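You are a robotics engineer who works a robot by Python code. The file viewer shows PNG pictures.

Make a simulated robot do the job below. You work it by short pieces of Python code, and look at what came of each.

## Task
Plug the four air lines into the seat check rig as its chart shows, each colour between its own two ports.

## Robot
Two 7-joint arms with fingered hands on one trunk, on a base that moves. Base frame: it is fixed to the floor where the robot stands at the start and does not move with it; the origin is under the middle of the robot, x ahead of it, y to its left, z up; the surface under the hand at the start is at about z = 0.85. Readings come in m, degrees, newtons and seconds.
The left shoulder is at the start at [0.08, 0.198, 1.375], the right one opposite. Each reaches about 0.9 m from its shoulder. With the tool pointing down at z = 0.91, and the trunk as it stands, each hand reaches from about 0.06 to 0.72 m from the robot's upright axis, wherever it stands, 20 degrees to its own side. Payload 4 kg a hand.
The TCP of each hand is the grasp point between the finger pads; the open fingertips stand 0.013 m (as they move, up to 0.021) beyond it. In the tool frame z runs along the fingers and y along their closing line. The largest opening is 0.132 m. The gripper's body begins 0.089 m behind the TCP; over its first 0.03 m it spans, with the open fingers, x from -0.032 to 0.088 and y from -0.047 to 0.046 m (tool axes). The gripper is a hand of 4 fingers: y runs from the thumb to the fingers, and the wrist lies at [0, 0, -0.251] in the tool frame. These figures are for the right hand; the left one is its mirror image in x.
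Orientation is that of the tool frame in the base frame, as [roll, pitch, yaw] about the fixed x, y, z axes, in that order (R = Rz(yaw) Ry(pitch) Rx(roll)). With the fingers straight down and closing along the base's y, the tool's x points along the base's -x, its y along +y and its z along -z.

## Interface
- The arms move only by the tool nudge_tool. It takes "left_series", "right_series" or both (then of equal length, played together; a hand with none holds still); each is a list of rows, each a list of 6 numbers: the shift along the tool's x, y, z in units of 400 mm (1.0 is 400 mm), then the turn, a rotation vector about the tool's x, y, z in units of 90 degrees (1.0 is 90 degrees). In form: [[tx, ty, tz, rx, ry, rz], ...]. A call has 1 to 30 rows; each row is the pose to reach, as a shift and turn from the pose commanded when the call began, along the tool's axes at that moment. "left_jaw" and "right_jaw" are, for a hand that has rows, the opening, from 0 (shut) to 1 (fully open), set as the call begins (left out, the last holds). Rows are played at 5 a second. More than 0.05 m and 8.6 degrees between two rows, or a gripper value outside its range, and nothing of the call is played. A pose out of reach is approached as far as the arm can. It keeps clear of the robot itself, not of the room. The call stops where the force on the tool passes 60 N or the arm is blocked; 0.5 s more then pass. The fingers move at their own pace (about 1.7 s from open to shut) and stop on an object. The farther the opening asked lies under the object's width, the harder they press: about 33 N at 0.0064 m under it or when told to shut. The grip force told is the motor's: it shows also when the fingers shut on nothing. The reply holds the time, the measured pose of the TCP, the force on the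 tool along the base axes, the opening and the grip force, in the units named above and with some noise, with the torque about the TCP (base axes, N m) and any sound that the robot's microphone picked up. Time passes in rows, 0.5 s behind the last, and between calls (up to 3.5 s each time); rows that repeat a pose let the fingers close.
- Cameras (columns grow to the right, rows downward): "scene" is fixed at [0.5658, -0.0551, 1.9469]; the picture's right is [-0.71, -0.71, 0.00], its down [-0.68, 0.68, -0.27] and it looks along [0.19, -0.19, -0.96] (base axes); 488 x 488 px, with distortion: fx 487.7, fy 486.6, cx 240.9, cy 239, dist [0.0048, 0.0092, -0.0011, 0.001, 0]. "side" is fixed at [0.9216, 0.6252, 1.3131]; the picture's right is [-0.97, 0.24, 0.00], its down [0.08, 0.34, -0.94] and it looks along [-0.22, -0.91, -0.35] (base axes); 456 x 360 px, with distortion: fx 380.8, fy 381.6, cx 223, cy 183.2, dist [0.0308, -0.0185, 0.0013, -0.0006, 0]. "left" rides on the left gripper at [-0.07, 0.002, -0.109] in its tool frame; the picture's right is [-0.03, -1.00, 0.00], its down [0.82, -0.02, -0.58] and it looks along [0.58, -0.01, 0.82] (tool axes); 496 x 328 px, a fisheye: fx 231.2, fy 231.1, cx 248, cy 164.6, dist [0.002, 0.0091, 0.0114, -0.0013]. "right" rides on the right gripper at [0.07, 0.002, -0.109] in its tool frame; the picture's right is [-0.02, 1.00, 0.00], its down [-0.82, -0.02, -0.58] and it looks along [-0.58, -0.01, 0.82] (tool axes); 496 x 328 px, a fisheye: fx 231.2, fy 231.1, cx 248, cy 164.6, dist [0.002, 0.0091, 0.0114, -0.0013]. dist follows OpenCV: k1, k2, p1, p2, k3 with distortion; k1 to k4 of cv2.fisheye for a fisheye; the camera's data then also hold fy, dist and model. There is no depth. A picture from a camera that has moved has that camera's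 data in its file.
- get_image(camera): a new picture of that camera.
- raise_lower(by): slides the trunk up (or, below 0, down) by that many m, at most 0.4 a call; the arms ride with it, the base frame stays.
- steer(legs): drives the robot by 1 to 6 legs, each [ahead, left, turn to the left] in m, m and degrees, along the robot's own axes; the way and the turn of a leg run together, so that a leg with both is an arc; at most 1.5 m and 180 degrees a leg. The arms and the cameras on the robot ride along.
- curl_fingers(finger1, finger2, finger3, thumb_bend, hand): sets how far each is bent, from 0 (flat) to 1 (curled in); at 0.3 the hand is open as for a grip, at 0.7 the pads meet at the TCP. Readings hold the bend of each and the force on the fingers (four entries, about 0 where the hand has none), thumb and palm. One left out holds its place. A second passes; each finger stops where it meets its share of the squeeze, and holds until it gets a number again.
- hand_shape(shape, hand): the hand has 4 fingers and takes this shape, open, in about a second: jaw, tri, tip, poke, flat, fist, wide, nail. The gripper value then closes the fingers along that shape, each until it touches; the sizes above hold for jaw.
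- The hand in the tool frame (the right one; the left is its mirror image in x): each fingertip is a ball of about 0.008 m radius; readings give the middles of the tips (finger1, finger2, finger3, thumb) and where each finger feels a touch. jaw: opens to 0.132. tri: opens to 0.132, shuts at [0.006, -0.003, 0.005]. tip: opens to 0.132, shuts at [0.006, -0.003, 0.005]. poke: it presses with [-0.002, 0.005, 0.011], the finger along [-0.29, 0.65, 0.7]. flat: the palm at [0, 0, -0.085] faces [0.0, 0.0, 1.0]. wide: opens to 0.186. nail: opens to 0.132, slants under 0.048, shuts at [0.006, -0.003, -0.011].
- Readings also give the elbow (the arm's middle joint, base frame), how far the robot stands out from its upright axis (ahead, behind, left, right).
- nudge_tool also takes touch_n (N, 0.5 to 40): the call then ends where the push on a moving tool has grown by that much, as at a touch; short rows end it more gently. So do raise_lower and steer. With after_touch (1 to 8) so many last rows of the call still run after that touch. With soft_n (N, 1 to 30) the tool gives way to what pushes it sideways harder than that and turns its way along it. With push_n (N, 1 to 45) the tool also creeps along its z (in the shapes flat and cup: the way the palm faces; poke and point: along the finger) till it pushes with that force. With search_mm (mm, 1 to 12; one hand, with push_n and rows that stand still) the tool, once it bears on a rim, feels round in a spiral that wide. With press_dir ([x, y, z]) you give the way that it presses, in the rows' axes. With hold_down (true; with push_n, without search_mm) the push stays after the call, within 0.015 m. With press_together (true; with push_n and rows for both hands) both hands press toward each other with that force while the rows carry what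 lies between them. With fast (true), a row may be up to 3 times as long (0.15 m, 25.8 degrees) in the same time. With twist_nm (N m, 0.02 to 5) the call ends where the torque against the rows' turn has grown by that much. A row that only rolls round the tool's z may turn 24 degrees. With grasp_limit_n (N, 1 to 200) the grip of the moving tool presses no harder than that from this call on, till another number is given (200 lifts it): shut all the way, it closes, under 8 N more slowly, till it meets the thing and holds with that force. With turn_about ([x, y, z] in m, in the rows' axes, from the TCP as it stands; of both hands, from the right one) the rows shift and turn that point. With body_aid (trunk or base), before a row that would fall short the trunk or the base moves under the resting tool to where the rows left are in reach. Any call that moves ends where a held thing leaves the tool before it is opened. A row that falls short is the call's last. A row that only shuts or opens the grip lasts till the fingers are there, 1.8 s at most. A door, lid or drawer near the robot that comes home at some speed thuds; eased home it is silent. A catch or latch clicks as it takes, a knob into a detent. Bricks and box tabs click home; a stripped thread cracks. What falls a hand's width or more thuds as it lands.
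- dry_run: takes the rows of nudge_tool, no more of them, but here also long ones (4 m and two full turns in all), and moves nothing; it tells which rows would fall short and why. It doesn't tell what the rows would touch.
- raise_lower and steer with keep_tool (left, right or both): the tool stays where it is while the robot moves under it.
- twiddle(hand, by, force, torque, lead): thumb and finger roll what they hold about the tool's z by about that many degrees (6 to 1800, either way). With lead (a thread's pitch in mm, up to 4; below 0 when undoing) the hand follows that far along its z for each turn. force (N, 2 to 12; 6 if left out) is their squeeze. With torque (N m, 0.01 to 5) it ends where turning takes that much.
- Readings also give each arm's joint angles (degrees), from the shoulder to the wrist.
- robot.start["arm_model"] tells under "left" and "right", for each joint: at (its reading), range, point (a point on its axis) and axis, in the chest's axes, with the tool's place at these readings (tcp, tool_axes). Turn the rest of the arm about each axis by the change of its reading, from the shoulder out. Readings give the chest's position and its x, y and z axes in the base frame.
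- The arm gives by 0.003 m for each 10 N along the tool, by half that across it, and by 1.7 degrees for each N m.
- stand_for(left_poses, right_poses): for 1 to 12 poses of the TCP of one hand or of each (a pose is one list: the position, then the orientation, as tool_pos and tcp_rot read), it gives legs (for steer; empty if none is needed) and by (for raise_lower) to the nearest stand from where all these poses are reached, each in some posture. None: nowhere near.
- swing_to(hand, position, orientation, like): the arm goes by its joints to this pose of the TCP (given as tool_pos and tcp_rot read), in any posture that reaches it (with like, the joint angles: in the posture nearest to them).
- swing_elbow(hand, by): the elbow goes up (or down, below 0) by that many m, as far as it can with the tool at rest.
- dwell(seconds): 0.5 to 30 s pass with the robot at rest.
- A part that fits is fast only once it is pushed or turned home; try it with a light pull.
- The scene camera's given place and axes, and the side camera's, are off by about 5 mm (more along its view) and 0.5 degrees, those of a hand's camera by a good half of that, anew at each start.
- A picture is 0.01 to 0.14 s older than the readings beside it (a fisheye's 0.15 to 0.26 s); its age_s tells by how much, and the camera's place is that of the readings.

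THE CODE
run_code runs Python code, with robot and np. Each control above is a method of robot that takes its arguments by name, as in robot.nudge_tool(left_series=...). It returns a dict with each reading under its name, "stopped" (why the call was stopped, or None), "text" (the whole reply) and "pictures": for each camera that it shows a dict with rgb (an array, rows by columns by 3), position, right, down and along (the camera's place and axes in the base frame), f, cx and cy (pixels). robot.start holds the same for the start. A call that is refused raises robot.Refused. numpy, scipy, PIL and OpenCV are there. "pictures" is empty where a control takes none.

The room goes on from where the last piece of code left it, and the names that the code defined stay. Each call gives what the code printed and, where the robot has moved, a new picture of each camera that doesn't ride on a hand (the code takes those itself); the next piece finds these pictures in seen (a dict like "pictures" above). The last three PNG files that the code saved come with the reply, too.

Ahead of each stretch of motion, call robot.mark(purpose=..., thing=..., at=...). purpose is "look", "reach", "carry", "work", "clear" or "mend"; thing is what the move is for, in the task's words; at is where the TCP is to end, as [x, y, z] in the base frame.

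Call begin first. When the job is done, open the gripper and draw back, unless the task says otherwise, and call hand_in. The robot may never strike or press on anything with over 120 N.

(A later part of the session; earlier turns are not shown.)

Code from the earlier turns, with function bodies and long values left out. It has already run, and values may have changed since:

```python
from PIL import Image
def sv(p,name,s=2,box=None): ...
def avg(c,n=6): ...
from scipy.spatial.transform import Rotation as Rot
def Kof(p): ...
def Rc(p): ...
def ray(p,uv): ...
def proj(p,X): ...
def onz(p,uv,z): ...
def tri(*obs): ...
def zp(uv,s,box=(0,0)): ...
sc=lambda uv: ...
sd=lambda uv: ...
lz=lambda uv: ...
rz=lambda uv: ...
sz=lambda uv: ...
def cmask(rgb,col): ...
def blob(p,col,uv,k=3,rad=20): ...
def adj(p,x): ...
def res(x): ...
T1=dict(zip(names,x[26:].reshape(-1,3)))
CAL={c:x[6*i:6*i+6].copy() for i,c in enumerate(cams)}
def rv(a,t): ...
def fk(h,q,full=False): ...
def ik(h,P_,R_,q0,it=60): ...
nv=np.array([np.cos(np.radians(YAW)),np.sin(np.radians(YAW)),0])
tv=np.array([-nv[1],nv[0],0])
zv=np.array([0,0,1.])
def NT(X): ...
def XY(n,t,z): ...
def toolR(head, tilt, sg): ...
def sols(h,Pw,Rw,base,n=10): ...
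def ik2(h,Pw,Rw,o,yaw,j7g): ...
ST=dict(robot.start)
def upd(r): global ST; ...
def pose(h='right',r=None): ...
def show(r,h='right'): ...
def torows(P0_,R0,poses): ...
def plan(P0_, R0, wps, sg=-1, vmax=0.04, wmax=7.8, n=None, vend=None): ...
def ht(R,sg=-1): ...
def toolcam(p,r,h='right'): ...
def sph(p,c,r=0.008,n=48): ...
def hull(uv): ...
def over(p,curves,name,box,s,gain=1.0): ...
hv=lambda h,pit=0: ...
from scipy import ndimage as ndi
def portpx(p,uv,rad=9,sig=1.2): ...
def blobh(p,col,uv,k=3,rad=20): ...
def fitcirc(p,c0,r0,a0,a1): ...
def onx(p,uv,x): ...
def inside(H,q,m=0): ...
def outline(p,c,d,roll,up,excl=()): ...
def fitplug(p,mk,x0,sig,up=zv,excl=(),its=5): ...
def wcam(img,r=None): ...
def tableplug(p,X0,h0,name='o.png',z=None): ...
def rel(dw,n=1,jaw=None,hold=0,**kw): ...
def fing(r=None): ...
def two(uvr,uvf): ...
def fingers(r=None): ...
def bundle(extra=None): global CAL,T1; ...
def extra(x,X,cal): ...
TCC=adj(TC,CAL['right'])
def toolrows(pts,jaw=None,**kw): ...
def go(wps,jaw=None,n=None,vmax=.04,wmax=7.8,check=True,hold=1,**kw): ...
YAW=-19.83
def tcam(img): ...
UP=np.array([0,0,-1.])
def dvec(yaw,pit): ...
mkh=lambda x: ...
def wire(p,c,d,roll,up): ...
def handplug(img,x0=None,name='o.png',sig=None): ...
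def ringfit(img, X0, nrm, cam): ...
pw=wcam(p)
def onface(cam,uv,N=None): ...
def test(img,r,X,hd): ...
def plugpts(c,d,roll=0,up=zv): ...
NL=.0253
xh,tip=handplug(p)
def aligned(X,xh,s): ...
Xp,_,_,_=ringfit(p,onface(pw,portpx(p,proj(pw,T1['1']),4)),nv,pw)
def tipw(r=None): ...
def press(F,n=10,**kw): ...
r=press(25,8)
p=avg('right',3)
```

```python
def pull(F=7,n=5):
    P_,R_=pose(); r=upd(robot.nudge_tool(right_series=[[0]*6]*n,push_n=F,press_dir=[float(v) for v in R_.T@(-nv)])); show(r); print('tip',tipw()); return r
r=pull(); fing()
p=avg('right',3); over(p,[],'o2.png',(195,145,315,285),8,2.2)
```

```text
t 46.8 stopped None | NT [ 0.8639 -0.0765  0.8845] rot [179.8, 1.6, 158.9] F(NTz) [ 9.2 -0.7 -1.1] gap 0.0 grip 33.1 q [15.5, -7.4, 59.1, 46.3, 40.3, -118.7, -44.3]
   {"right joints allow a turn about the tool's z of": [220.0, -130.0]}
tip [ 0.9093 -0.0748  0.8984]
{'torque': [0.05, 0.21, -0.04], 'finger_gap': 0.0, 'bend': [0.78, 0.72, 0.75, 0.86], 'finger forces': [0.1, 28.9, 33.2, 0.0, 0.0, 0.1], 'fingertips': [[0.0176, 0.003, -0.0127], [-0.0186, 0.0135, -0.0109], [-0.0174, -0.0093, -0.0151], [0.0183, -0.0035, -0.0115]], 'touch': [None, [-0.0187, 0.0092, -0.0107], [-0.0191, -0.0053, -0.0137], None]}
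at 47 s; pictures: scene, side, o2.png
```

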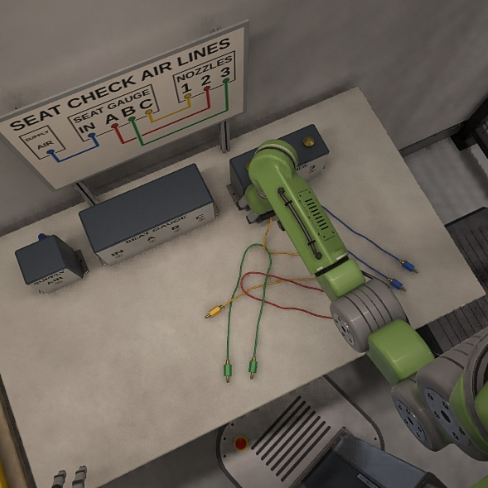

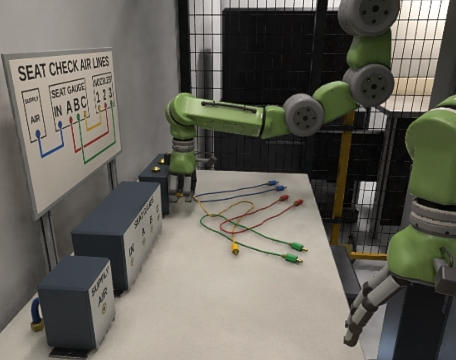

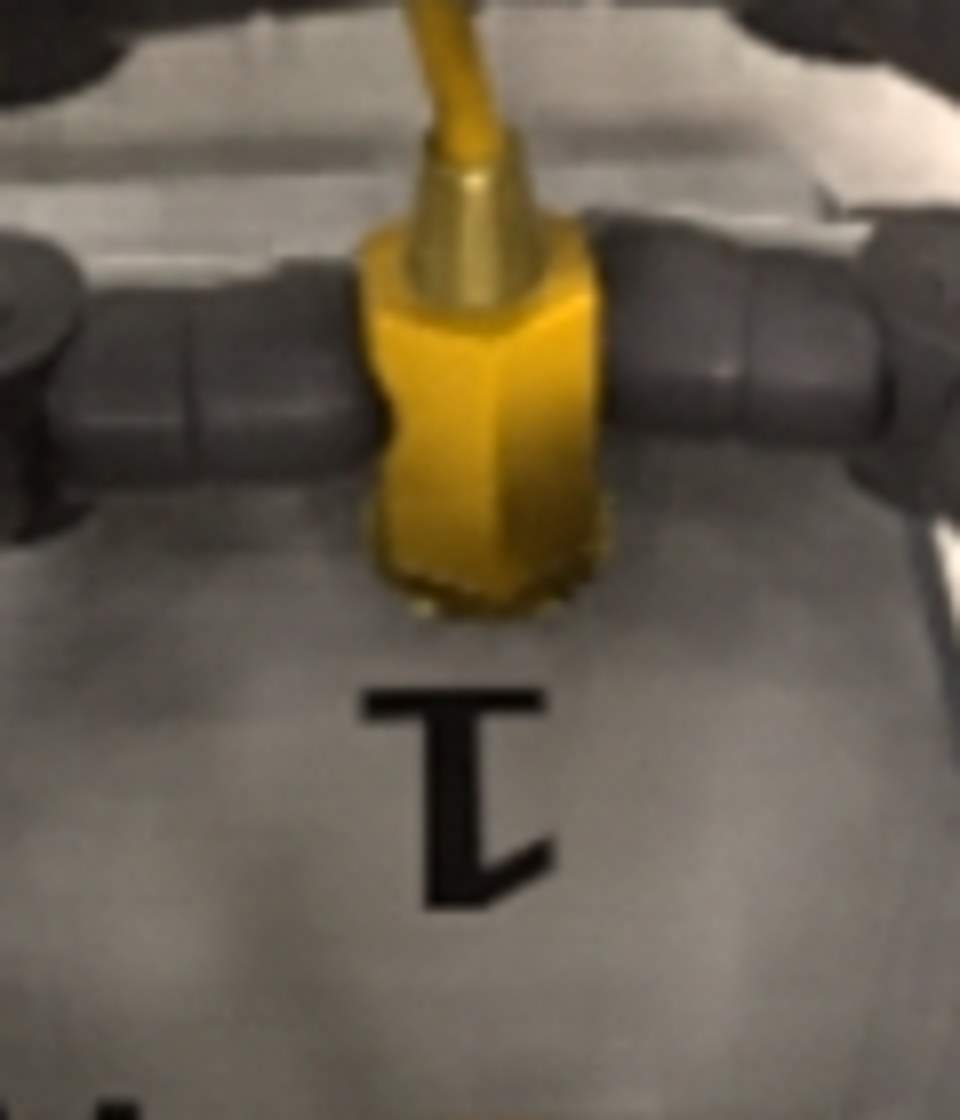

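```python
def sceneplug(col,uv,h0=None,name='s.png'):
    p=adj(avg('scene',6),CAL['scene']); q=blobh(p,col,np.array(uv,float),3.6,15); X=onz(p,q,.857); best=None
    # heading: the brass nose side has no tube behind it
    m=ndi.gaussian_filter((p['rgb'].max(2).astype(float)-p['rgb'].min(2))/(p['rgb'].max(2)+8.),.5); cm=cmask(p['rgb'],col).astype(float)
    sc_=[]
    for h in range(0,360,3):
        u=proj(p,X+np.outer(np.r_[np.linspace(-.03,.024,19)],hv(h))); v=ndi.map_coordinates(m,[u[:,1],u[:,0]],order=1)
        u2=proj(p,X+np.outer([-.04,-.034,-.028,.032,.036,.04],hv(h))); w=ndi.map_coordinates(m,[u2[:,1],u2[:,0]],order=1)
        sc_.append(v.sum()+w[:3].sum()*.5-w[3:].sum()*.5 if h0 is None or abs((h-h0+180)%360-180)<60 else -1)
    h=3*int(np.argmax(sc_)); u=proj(p,X).round().astype(int)
    over(p,[hull(proj(p,v)) for v in plugpts(X,hv(h)).values()],name,(u[0]-70,u[1]-70,u[0]+70,u[1]+70),6,1.2)
    print('scene plug',NT(X),'head',h); return X,h
c,hd=sceneplug('y',(214,311))
```

```text
scene plug [0.7025 0.123  0.857 ] head 81
at 47 s; pictures: s.png
```

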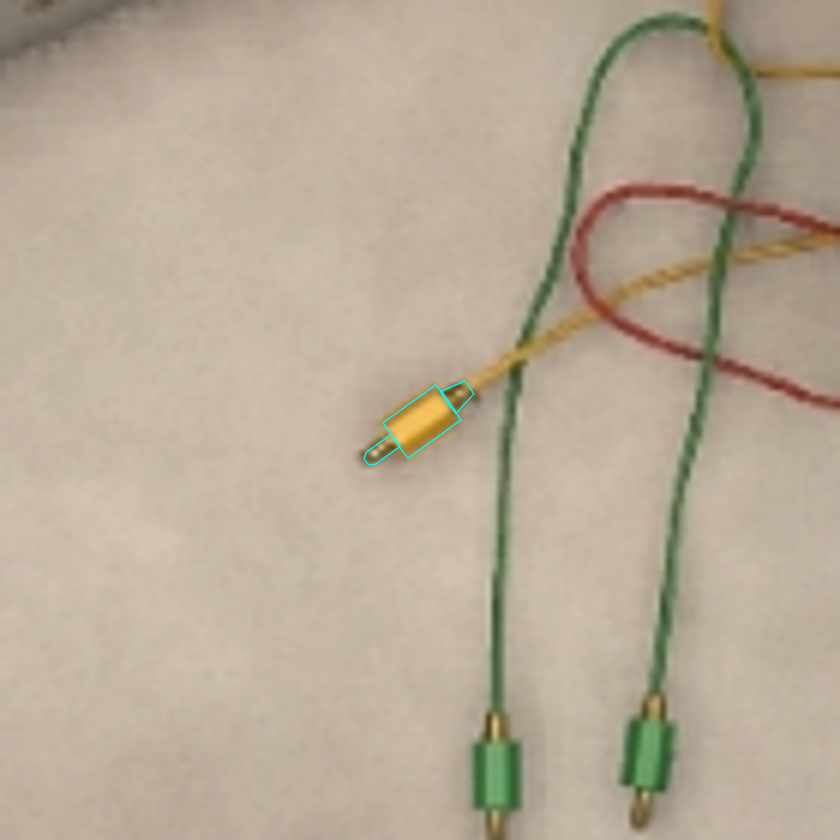

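```python
def go(wps,jaw=None,n=None,vmax=.04,wmax=7.8,check=True,hold=1,pre=0,**kw):
    P_,R_=pose('right'); A=plan(P_,R_,wps,n=n,vmax=vmax,wmax=wmax); rows=[[0.]*6]*pre+torows(P_,R_,A)
    rows=rows+[rows[-1]]*min(hold,30-len(rows))
    if len(rows)>30: raise RuntimeError('too many rows %d'%len(rows))
    if check:
        t=robot.dry_run(right_series=rows)['text']
        if 'every row is in reach' not in t: print(t); raise RuntimeError('short')
    if jaw is not None: kw['right_jaw']=jaw/.132
    r=upd(robot.nudge_tool(right_series=rows,**kw)); print(len(rows),'rows',end=' '); show(r); return r
fl=lambda v:[float(a) for a in v]
def release():
    P_,R_=pose(); robot.mark(purpose='clear',thing=THING,at=fl(P_))
    r=toolrows([(0,0,0)]*2,jaw=.026); return r
THING='yellow air line at nozzle port 1'
r=release(); fing()
P_,R_=pose(); h0,t0=ht(R_)
G=c-.022*hv(hd); G[2]=.884
robot.mark(purpose='reach',thing='yellow air line, second plug',at=fl(G))
if r['right_finger_gap']>.02:
    r=go([(P_+.028*zv-.006*nv,h0,t0),(XY(.80,-.03,.93),10,0),(G+.02*zv-.01*hv(hd),hd-8,0),(G,hd,0)],vmax=.035)
    p=avg('right',3); c,hd=tableplug(wcam(p),c,hd,z=.857); sv(p,'right.png',2.5)
```

```text
t 49.6 stopped None | NT [ 0.8641 -0.0759  0.885 ] rot [179.9, 1.5, 159.0] F(NTz) [0.1 0.  0. ] gap 0.0272 grip 0.0 q [15.4, -6.9, 58.8, 46.0, 40.1, -118.6, -44.4]
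   {"right joints allow a turn about the tool's z of": [220.0, -130.0]}
{'torque': [0.0, -0.02, -0.01], 'finger_gap': 0.0272, 'bend': [0.67, 0.67, 0.67, 0.52], 'finger forces': [0.0, 0.0, 0.1, 0.0, 0.1, 0.0], 'fingertips': [[0.0187, 0.021, -0.0106], [-0.0183, 0.0217, -0.0113], [-0.0184, -0.0213, -0.0117], [0.0187, -0.0211, -0.0112]], 'touch': [None, [-0.0187, 0.0092, -0.0107], [-0.0191, -0.0053, -0.0137], None]}
18 rows t 53.4 stopped None | NT [0.7008 0.1016 0.8833] rot [-180.0, -0.3, -98.9] F(NTz) [-0.5 -0.1  0.1] gap 0.0271 grip 0.1 q [-16.8, -25.7, 59.4, 69.0, 46.1, -129.1, -108.1]
   {"right joints allow a turn about the tool's z of": [290.0, -70.0]}
plug [0.7025 0.1218 0.857 ] head 79.1 sd [0.     0.0001 0.1752] 101 0.25
at 53 s; pictures: scene, side, o.png, right.png
```

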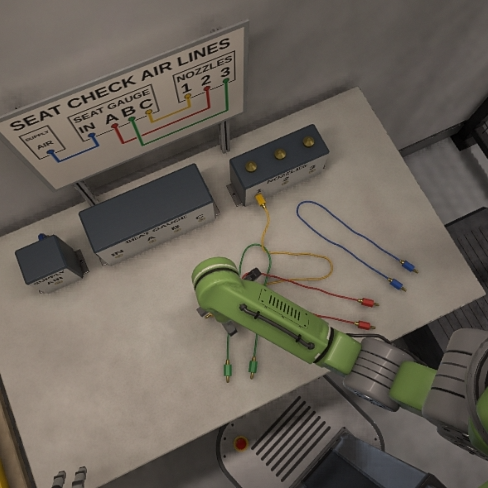

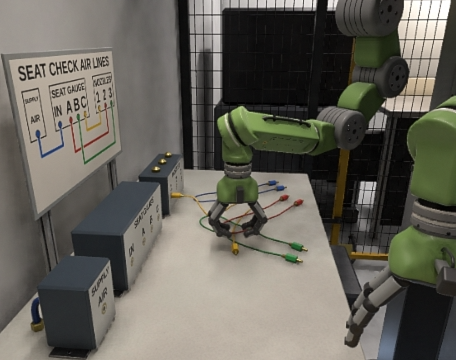

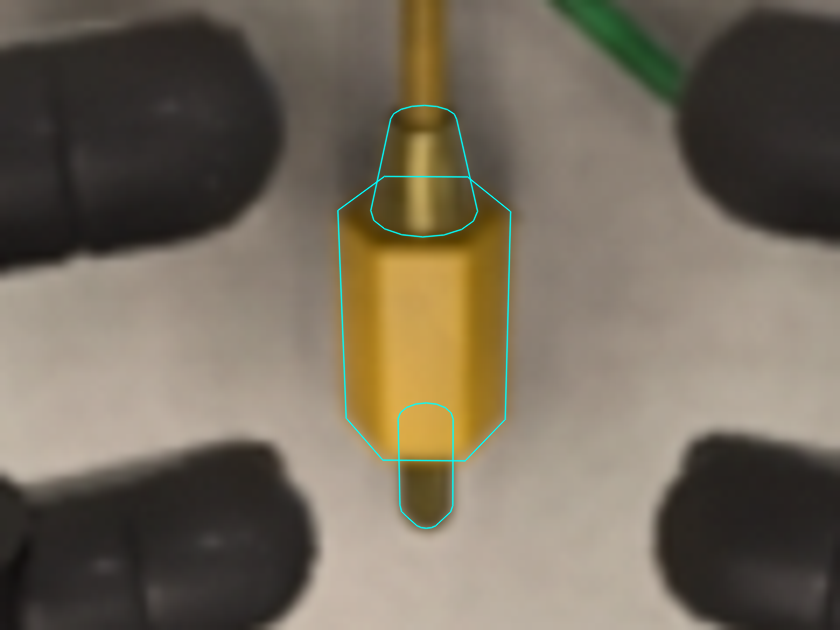

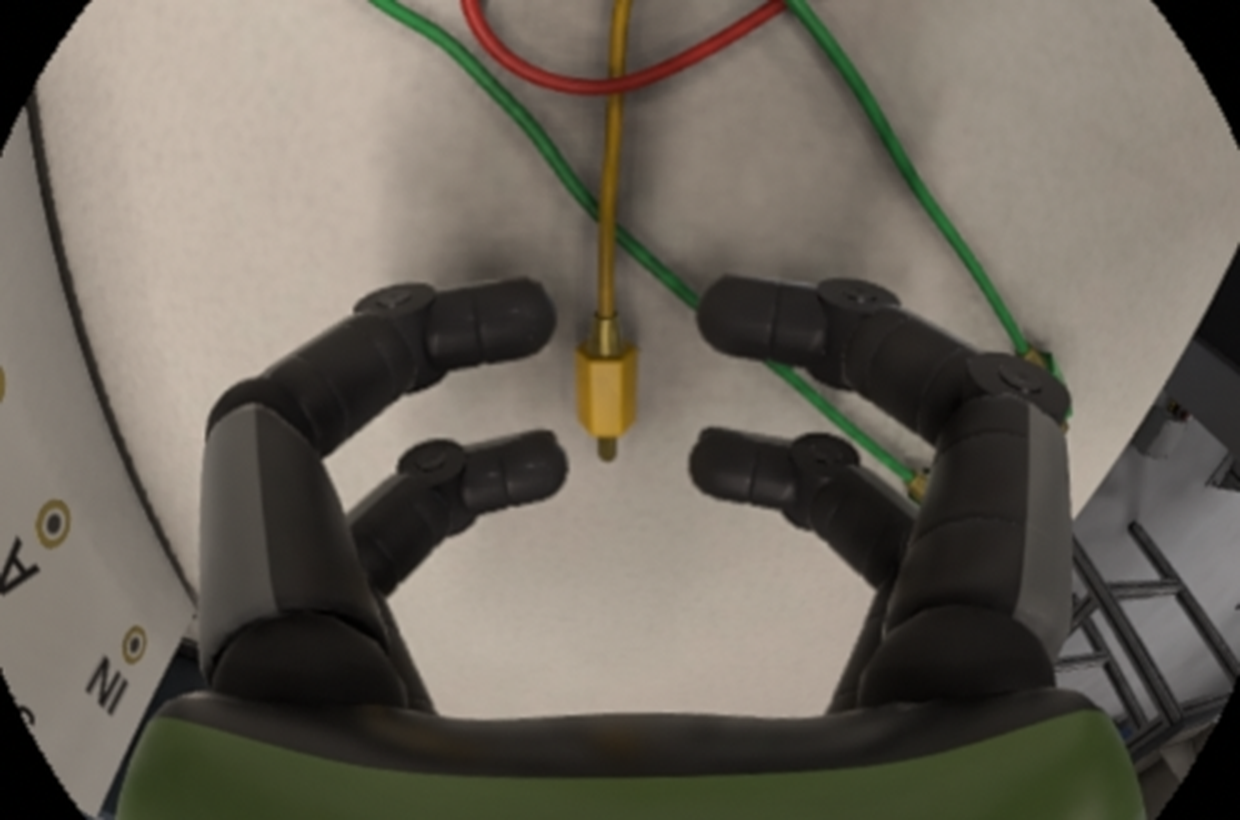

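```python
def pick(c,hd,off=0.,ax=.022):
    G=c-ax*hv(hd)+off*hv(hd+90); G[2]=.8485
    robot.mark(purpose='reach',thing=THING,at=fl(G))
    r=go([(G+.018*zv,hd,0),(G,hd,0)],vmax=.016,hold=0)
    r=toolrows([(0,0,0)]*3,push_n=3.5); fing()
    return r
def grip():
    r=toolrows([(0,0,0)]*4,jaw=0,push_n=3,grasp_limit_n=5); fing()
    r=toolrows([(0,0,-.0003),(0,0,-.0006),(0,0,-.0006),(0,0,-.0006)],jaw=0,grasp_limit_n=200); fing()
    p=avg('right',3); sv(p,'right.png',5,(130,90,370,270)); return p
THING='yellow air line, second plug'
r=pick(c,hd)
if r['right_tool_pos'][2]<.8485: p=grip()
else: p=avg('right',3); sv(p,'right.png',5,(130,90,370,270))
```

```text
5 rows t 54.7 stopped None | NT [0.7055 0.101  0.8468] rot [179.8, 0.1, -100.7] F(NTz) [-0.6 -0.2  1. ] gap 0.0271 grip 0.0 q [-15.8, -22.9, 53.5, 67.5, 41.9, -121.4, -111.8]
   {"right joints allow a turn about the tool's z of": [290.0, -60.0]}
t 55.6 stopped None | NT [0.7061 0.0995 0.8465] rot [-180.0, 0.0, -100.6] F(NTz) [ 0.8 -0.5  3.5] gap 0.0272 grip 0.1 q [-15.9, -22.8, 53.2, 67.6, 41.5, -120.9, -112.1]
   {"right joints allow a turn about the tool's z of": [290.0, -60.0]}
{'torque': [0.0, -0.04, -0.01], 'finger_gap': 0.0272, 'bend': [0.67, 0.67, 0.67, 0.53], 'finger forces': [0.9, 0.1, 1.3, 0.0, 1.5, 0.0], 'fingertips': [[0.0187, 0.021, -0.0106], [-0.0183, 0.0217, -0.0113], [-0.0184, -0.0213, -0.0117], [0.0187, -0.0211, -0.0112]], 'touch': [[0.0188, 0.0167, -0.0027], None, [-0.0181, -0.0171, -0.0024], [0.0188, -0.0212, -0.0035]]}
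t 56.9 stopped None | NT [0.7058 0.0997 0.8464] rot [-180.0, 0.0, -100.6] F(NTz) [-1.   0.5  3.5] gap 0.0093 grip 0.1 q [-15.9, -22.9, 53.2, 67.6, 41.6, -120.9, -112.0]
   {"right joints allow a turn about the tool's z of": [290.0, -60.0]}
{'torque': [-0.04, 0.04, -0.01], 'finger_gap': 0.0093, 'bend': [0.74, 0.71, 0.71, 0.6], 'finger forces': [1.6, 0.3, 0.5, 0.0, 1.2, 0.0], 'fingertips': [[0.0181, 0.0077, -0.011], [-0.0184, 0.0165, -0.0108], [-0.0187, -0.0157, -0.011], [0.02, -0.0103, -0.0105]], 'touch': [[0.0179, 0.0081, -0.0025], [-0.019, 0.01, -0.0091], [-0.0182, -0.011, -0.0081], [0.0193, -0.0092, -0.0036]]}
t 58.1 stopped None | NT [0.7056 0.0995 0.8463] rot [179.9, 0.0, -100.6] F(NTz) [ 0.7 -0.6  0.8] gap 0.0051 grip 32.8 q [-15.9, -22.9, 53.3, 67.6, 41.7, -121.1, -111.9]
   {"right joints allow a turn about the tool's z of": [290.0, -60.0]}
{'torque': [0.01, 0.01, 0.01], 'finger_gap': 0.0051, 'bend': [0.76, 0.73, 0.74, 0.86], 'finger forces': [0.0, 26.1, 26.9, 0.1, 0.0, 0.1], 'fingertips': [[0.0184, 0.0064, -0.0126], [-0.0185, 0.0127, -0.0131], [-0.0185, -0.0116, -0.0138], [0.0181, -0.0084, -0.012]], 'touch': [None, [-0.0194, 0.0091, -0.0121], [-0.0165, -0.0074, -0.0136], None]}
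at 59 s; pictures: scene, side, right.png
```

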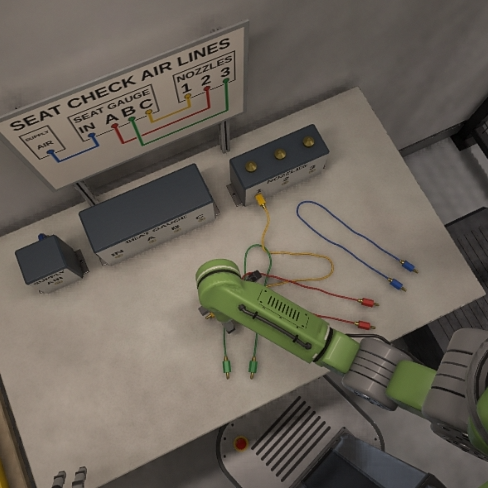

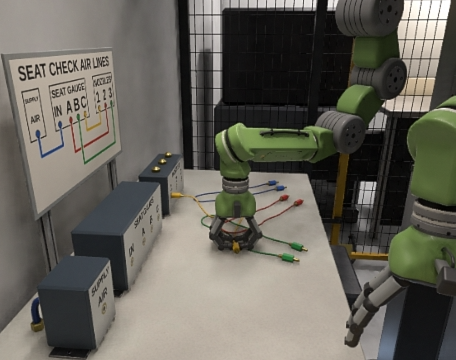

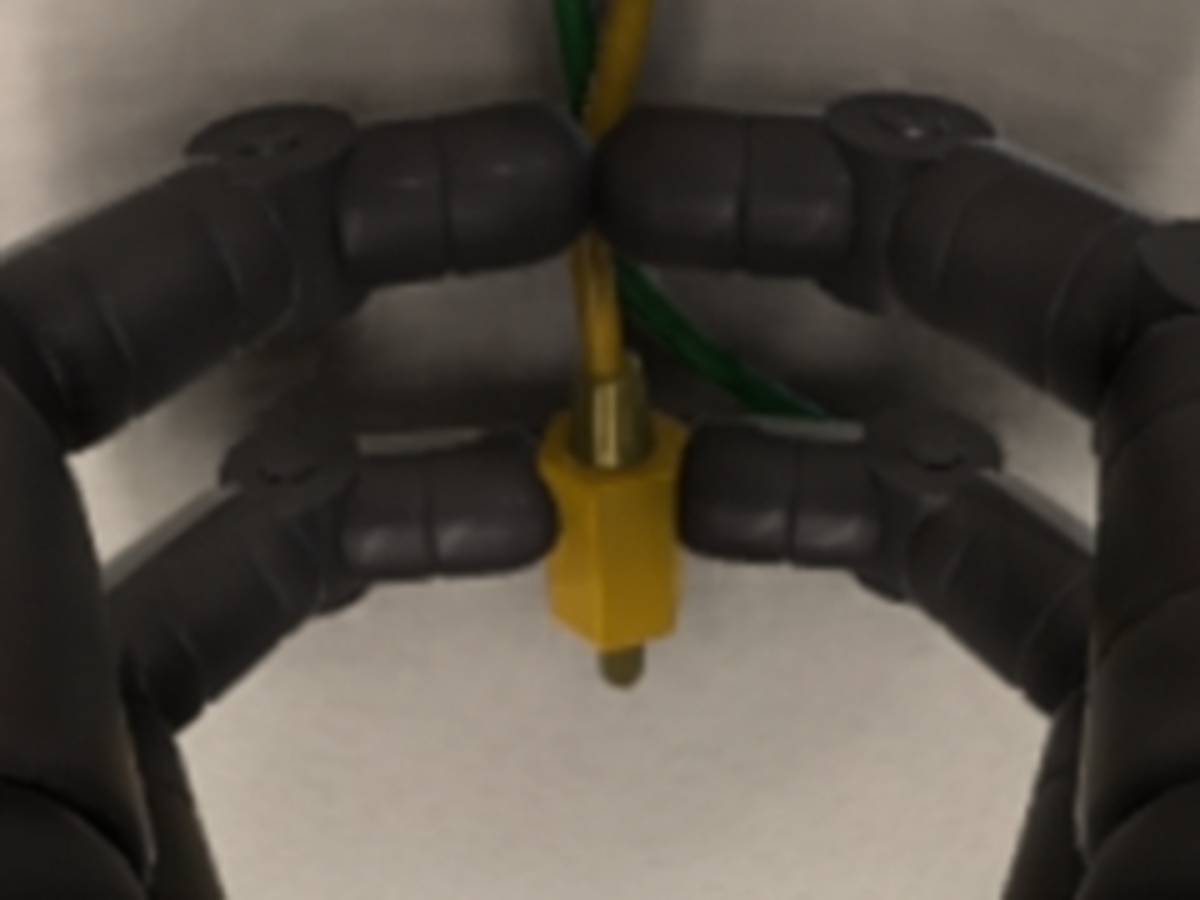

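```python
def preins(k,s=.016):
    tp=np.array(ST['right_fingertips'])[1:3].mean(0)
    return T1[k]-(.047+s)*nv+(tp[2]+.0005)*zv-tp[1]*tv
def measure(k,x0=None):
    global xh,Xp
    p=avg('right',3); pw=wcam(p); best=None
    tp=np.array(ST['right_fingertips']); mid=tp[1:3].mean(0); ex=[hull(sph(TCC,t,.007)) for t in tp[1:3]]
    for roll in (10,30,50):
        x,sd_,n,e=fitplug(tcam(p),mkh,np.array([-.0215,mid[1],mid[2],0,0,roll]),np.array([.003,.002,.001,6,8,15]),up=UP,excl=ex,its=6)
        if best is None or e/np.sqrt(n)<best[3]/np.sqrt(best[2]): best=(x,sd_,n,e)
    xh=best[0]; print('in hand',xh,best[2],round(best[3],2))
    Xp,R0,n,e=ringfit(p,onface(pw,portpx(p,proj(pw,T1[k]),5)),nv,pw); print('port',k,NT(Xp),'R',round(R0,5),n,round(e,2),'tip',tipw())
    over(p,wire(tcam(p),*mkh(xh),UP)+[proj(pw,Xp)],'o.png',(200,145,310,275),8,1.8); sv(p,'right.png',2); return p
P_,R_=pose(); h0=ht(R_)[0]; E=preins('C')
robot.mark(purpose='carry',thing='yellow air line to gauge port C',at=fl(E))
r=go([(P_+.028*zv,h0,0),(XY(.745,.085,.895),35,0),(E-.03*nv+.004*zv,-12,0),(E,YAW,0)],vmax=.028,hold=2); fing()
p=measure('C')
```

```text
19 rows t 62.6 stopped None | NT [0.8347 0.0654 0.8858] rot [179.8, -0.2, 159.9] F(NTz) [-1.   0.3  0.3] gap 0.0037 grip 33.3 q [-2.6, -4.7, 61.1, 39.2, 39.8, -117.5, -27.9]
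   {"right joints allow a turn about the tool's z of": [210.0, -150.0]}
{'torque': [-0.01, 0.01, 0.0], 'finger_gap': 0.0037, 'bend': [0.76, 0.73, 0.74, 0.61], 'finger forces': [0.0, 27.2, 27.8, 0.0, 0.0, 0.0], 'fingertips': [[0.0183, 0.0059, -0.0106], [-0.0171, 0.0133, -0.0118], [-0.0185, -0.0116, -0.0138], [0.0181, -0.0074, -0.0118]], 'touch': [None, [-0.0182, 0.0083, -0.0109], [-0.017, -0.0071, -0.0128], None]}
in hand [-0.024   0.0007 -0.0094  0.2307  3.332  40.2664] 77 0.41
port C [0.8985 0.0659 0.8968] R 0.00904 46 0.09 tip [0.884  0.0659 0.8965]
at 63 s; pictures: scene, side, o.png, right.png
```

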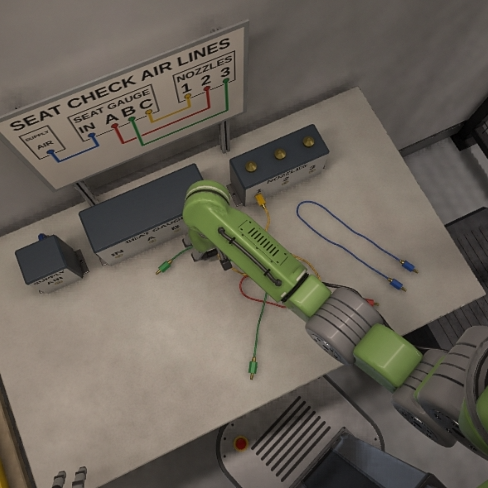

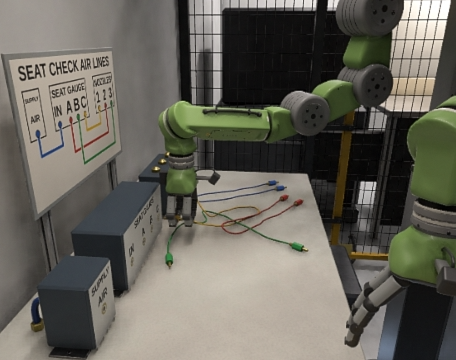

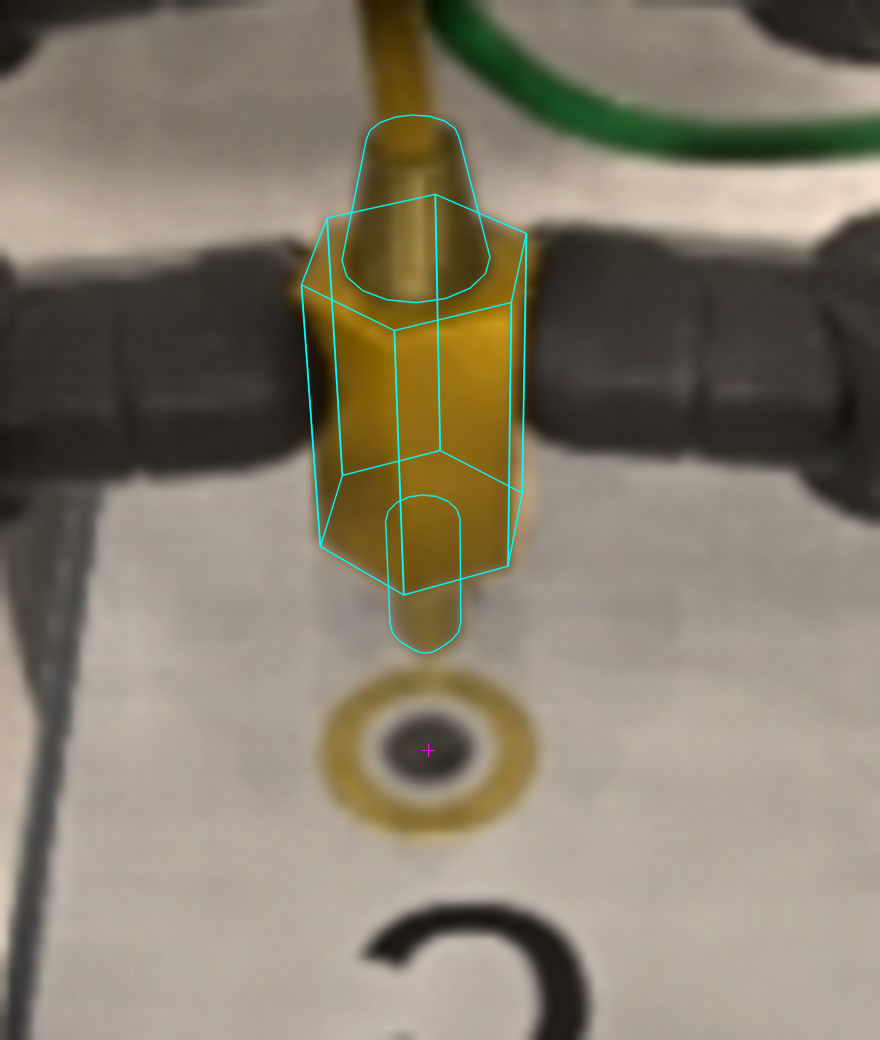

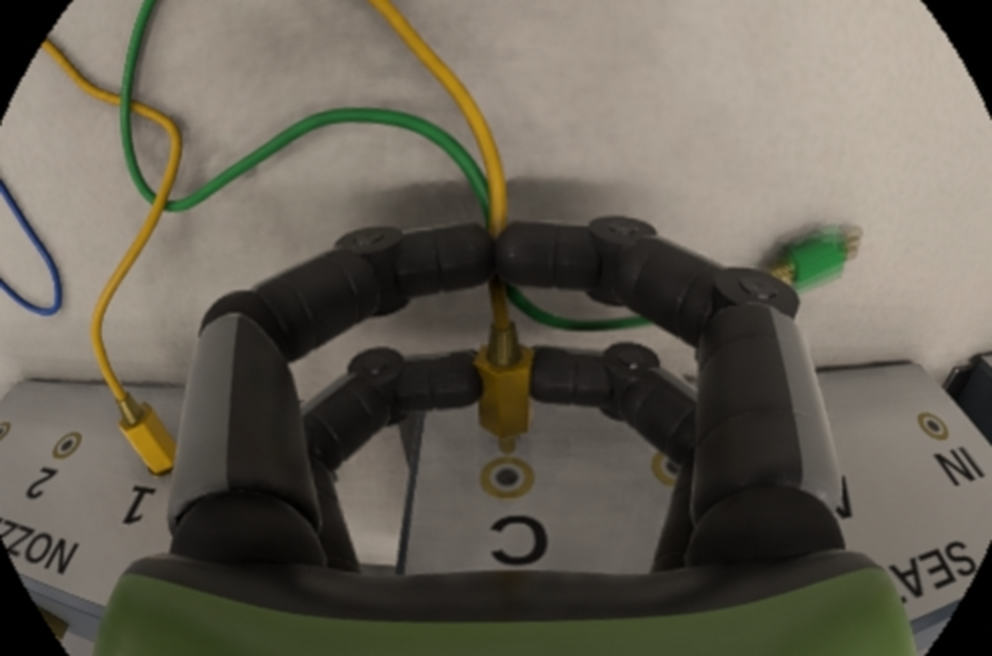

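```python
cg,hg=sceneplug('g',(165,266))
sv(avg('side',6),'side_z.png',8,(130,170,250,280))
```

```text
scene plug [0.8455 0.1864 0.857 ] head 87
at 63 s; pictures: s.png, side_z.png
```

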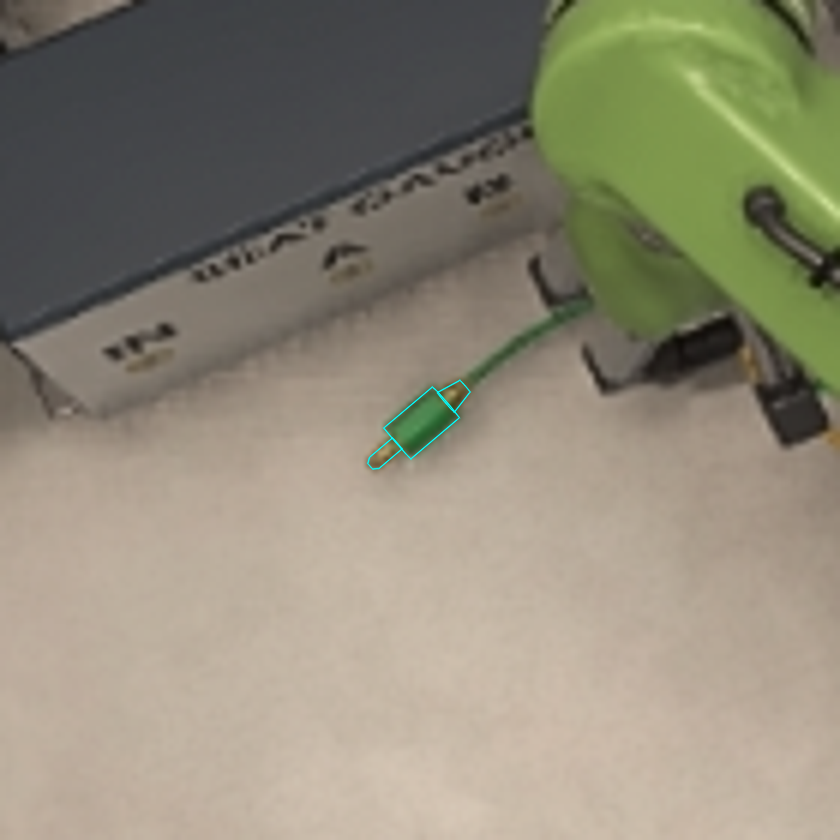

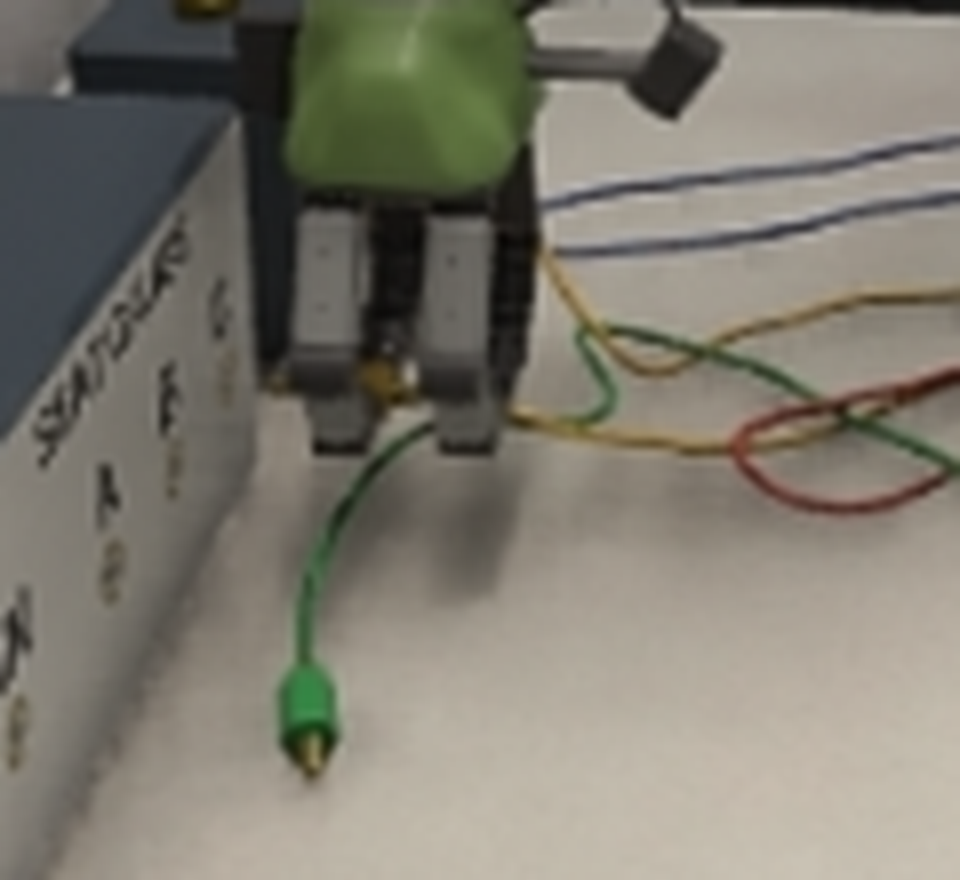

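```python
def sidecheck(k,name='o2.png',draw=True):
    s_=avg('side',10); Dc=adj(s_,CAL['side']); P_,R_=pose(); c_=P_+R_@xh[:3]; u=proj(Dc,c_)
    t=np.linspace(0,2*np.pi,30); ring=proj(Dc,Xp+.009*(np.outer(np.cos(t),tv)+np.outer(np.sin(t),zv)))
    box=(int(u[0])-26,int(u[1])-12,int(u[0])+14,int(u[1])+12)
    over(s_,[hull(proj(Dc,v)) for v in plugpts(c_,R_@dvec(xh[3],xh[4])).values()]+[ring],'a.png',box,24,1.3); over(s_,[],'b.png',box,24,1.3)
    Image.fromarray(np.vstack([np.array(Image.open('a.png')),np.array(Image.open('b.png'))])).save(name); import os; os.remove('a.png'); os.remove('b.png')
sidecheck('C')
```

```text
at 63 s; pictures: o2.png
```

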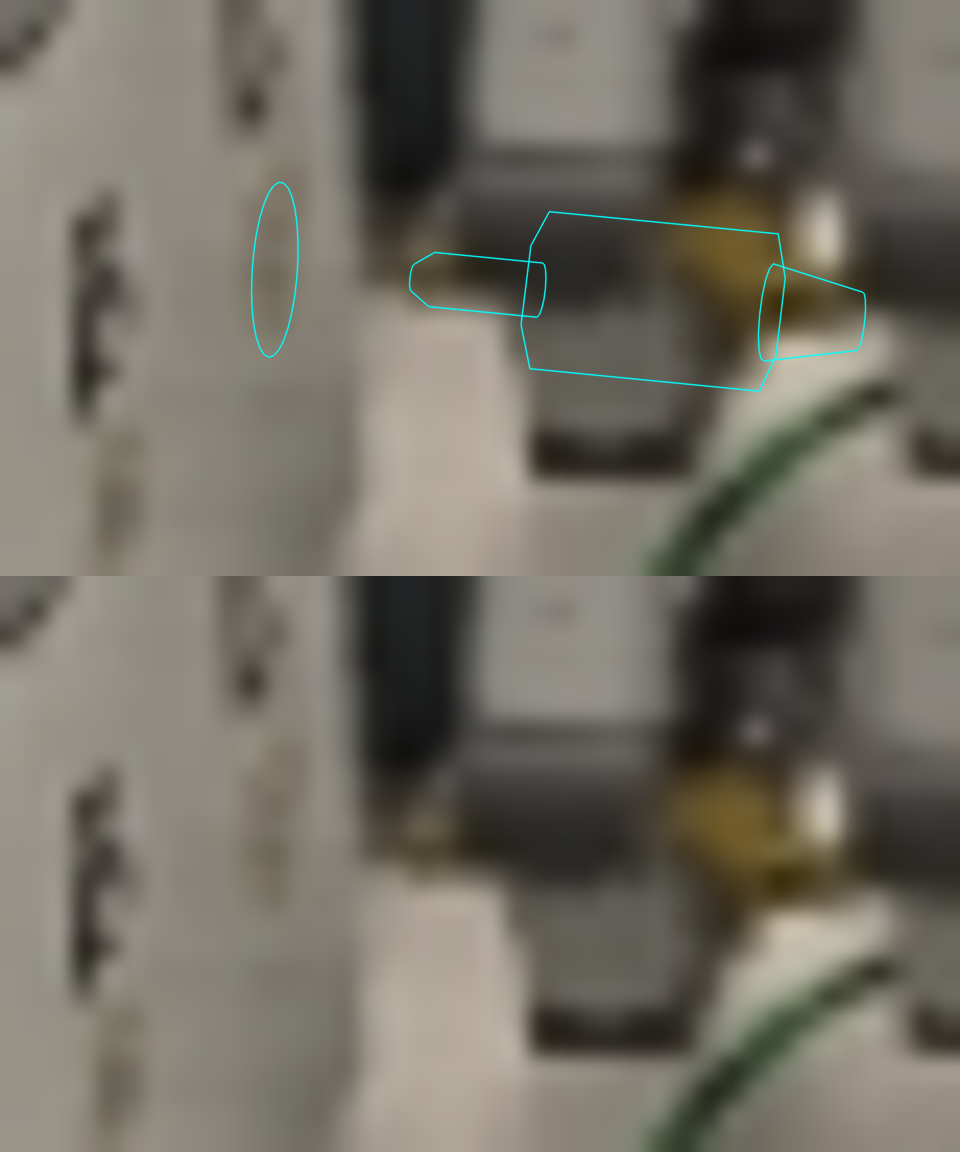

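```python
def feed(X,depth=.009):
    P_,R_=pose(); Pa,h,t=aligned(X,xh,0.); Rd=toolR(h,t,-1); tip=xh[:3]+NL*dvec(xh[3],xh[4]); t0=P_+R_@tip
    s0=(X-t0)@nv; n=int(np.ceil((s0+depth)/.0026)); na=max(2,int((s0-.005)/.0026)); A=[]; e=Rot.from_matrix(Rd@R_.T).as_rotvec()
    for i in range(1,n+1):
        a=min(1,i/na); R=Rot.from_rotvec(e*a).as_matrix()@R_; s=s0-(s0+depth)*i/n
        lat=(t0-(X-s0*nv))*(1-a); A.append((X-s*nv+lat-R@tip,R))
    robot.mark(purpose='work',thing=THING,at=fl(aligned(X,xh,-.013)[0]))
    r=upd(robot.nudge_tool(right_series=torows(P_,R_,A),touch_n=5)); show(r); d=tipw()[0]-X@nv; print('tip',tipw(),'depth',round(d,4)); return d
def seat(X):
    r=press(25,8); ok='snap' in r['text']; print('snap',ok,'depth',round(tipw()[0]-X@nv,4)); fing()
    if ok: r=pull(); print('depth after pull',round(tipw()[0]-X@nv,4))
    p=avg('right',3); over(p,[],'o2.png',(195,145,315,285),7,2.); return ok
THING='yellow air line into gauge port C'
xh[4]=2.; xh[2]-=.0006
X=Xp+.0007*zv
d=feed(X)
if d>.0025: ok=seat(X)
else: p=avg('right',3); over(p,[],'o2.png',(195,145,315,285),7,2.)
```

```text
t 65.6 stopped stopped in row 10 (right hand): the force on the tool changed by as much as was asked; the commanded pose now lies on the row's line, as far along as the tool got | NT [0.8552 0.065  0.8874] rot [180.0, -1.6, 160.1] F(NTz) [ 3.2 -0.8  0.7] gap 0.0034 grip 32.9 q [-1.5, 2.3, 57.6, 34.4, 40.3, -117.7, -28.9]
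   {"right joints allow a turn about the tool's z of": [210.0, -150.0], 'stopped in row 10 (right hand)': "the force on the tool changed by as much as was asked; the commanded pose now lies on the row's line, as far along as the tool got"}
tip [0.9048 0.0658 0.8969] depth 0.0063
t 67.6 stopped None | NT [0.8637 0.0659 0.8867] rot [-179.9, -1.3, 160.3] F(NTz) [-23.4  -0.7   3.8] gap 0.0034 grip 32.9 q [-1.1, 6.6, 54.2, 32.3, 39.2, -116.0, -30.5]
   {"right joints allow a turn about the tool's z of": [210.0, -150.0], 'heard': 'snap'}
tip [0.9133 0.0668 0.8965]
snap True depth 0.0148
{'torque': [-0.09, -0.35, -0.03], 'finger_gap': 0.0034, 'bend': [0.76, 0.73, 0.74, 0.61], 'finger forces': [0.1, 29.0, 28.4, 0.0, 0.0, 0.0], 'fingertips': [[0.0183, 0.0059, -0.0106], [-0.0177, 0.0121, -0.0125], [-0.0181, -0.0122, -0.0137], [0.0181, -0.0074, -0.0118]], 'touch': [None, [-0.0182, 0.0084, -0.0117], [-0.0179, -0.0071, -0.0147], None]}
t 69.0 stopped None | NT [0.861  0.0663 0.8889] rot [179.8, -1.7, 159.9] F(NTz) [ 9.2 -0.6 -0.8] gap 0.0036 grip 32.9 q [-1.4, 3.6, 57.0, 33.5, 40.2, -117.5, -29.1]
   {"right joints allow a turn about the tool's z of": [210.0, -150.0]}
tip [0.9106 0.0668 0.8984]
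depth after pull 0.0121
at 69 s; pictures: scene, side, o2.png
```

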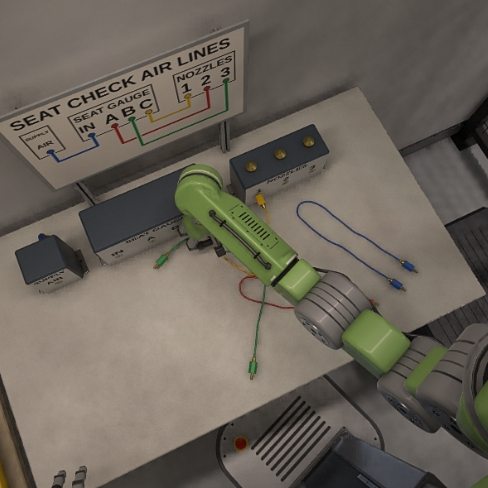

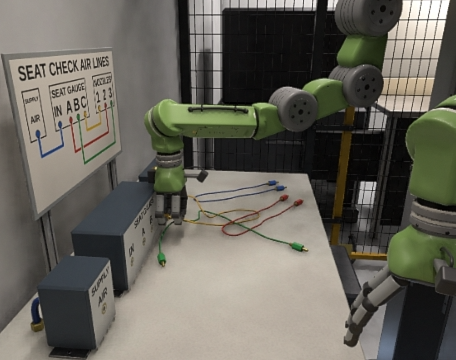

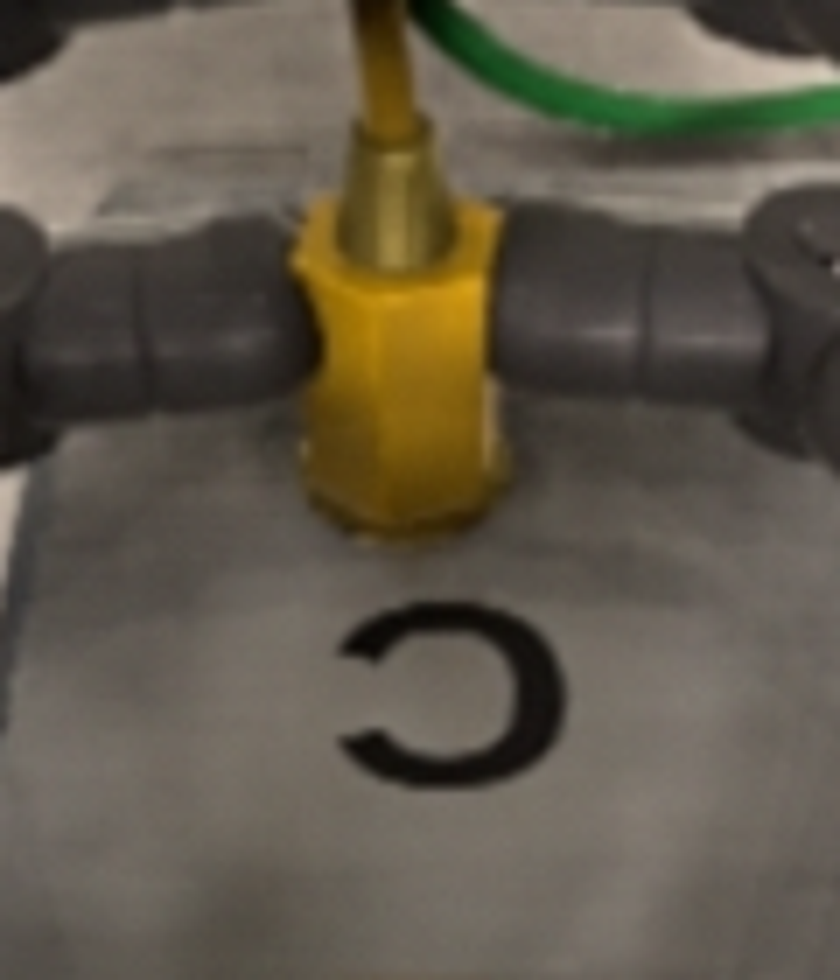

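```python
c,hd=sceneplug('g',(252,368))
THING='yellow air line at gauge port C'
r=release(); fing()
P_,R_=pose(); h0,t0=ht(R_)
G=c-.022*hv(hd); G[2]=.884
THING='green air line, first plug'
robot.mark(purpose='reach',thing=THING,at=fl(G))
if r['right_finger_gap']>.02:
    r=go([(P_+.03*zv-.006*nv,h0,t0),(XY(.78,.07,.935),15,0),(G+.025*zv-.01*hv(hd),hd-12,0),(G,hd,0)],vmax=.035,wmax=8.2)
    p=avg('right',3); c,hd=tableplug(wcam(p),c,hd,z=.857); sv(p,'right.png',2); sv(avg('scene',4),'s.png',5,(120,180,400,400))
```

```text
scene plug [0.5568 0.0996 0.857 ] head 126
t 71.5 stopped None | NT [0.8609 0.0661 0.8893] rot [179.9, -1.7, 160.0] F(NTz) [-0.4  0.1 -0.1] gap 0.0269 grip 0.2 q [-1.3, 4.1, 56.7, 33.2, 40.1, -117.4, -29.3]
   {"right joints allow a turn about the tool's z of": [210.0, -150.0]}
{'torque': [0.0, -0.02, -0.03], 'finger_gap': 0.0269, 'bend': [0.67, 0.67, 0.67, 0.52], 'finger forces': [0.0, 0.0, 0.0, 0.1, 0.1, 0.0], 'fingertips': [[0.0181, 0.0212, -0.0118], [-0.0188, 0.0207, -0.0107], [-0.0183, -0.0217, -0.0108], [0.0174, -0.0207, -0.0102]], 'touch': [None, [-0.0179, 0.0073, -0.0125], [-0.0176, -0.0069, -0.0141], None]}
23 rows t 76.7 stopped None | NT [0.5706 0.0863 0.8815] rot [179.7, 0.1, -54.0] F(NTz) [-0.1 -0.4 -0.4] gap 0.027 grip 0.1 q [-31.6, -46.7, 58.0, 92.2, 47.5, -130.6, -137.1]
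   {"right joints allow a turn about the tool's z of": [320.0, -40.0]}
plug [0.5591 0.0979 0.857 ] head 126.9 sd [0.0001 0.0001 0.1941] 104 0.32
at 77 s; pictures: scene, side, o.png, right.png, s.png
```

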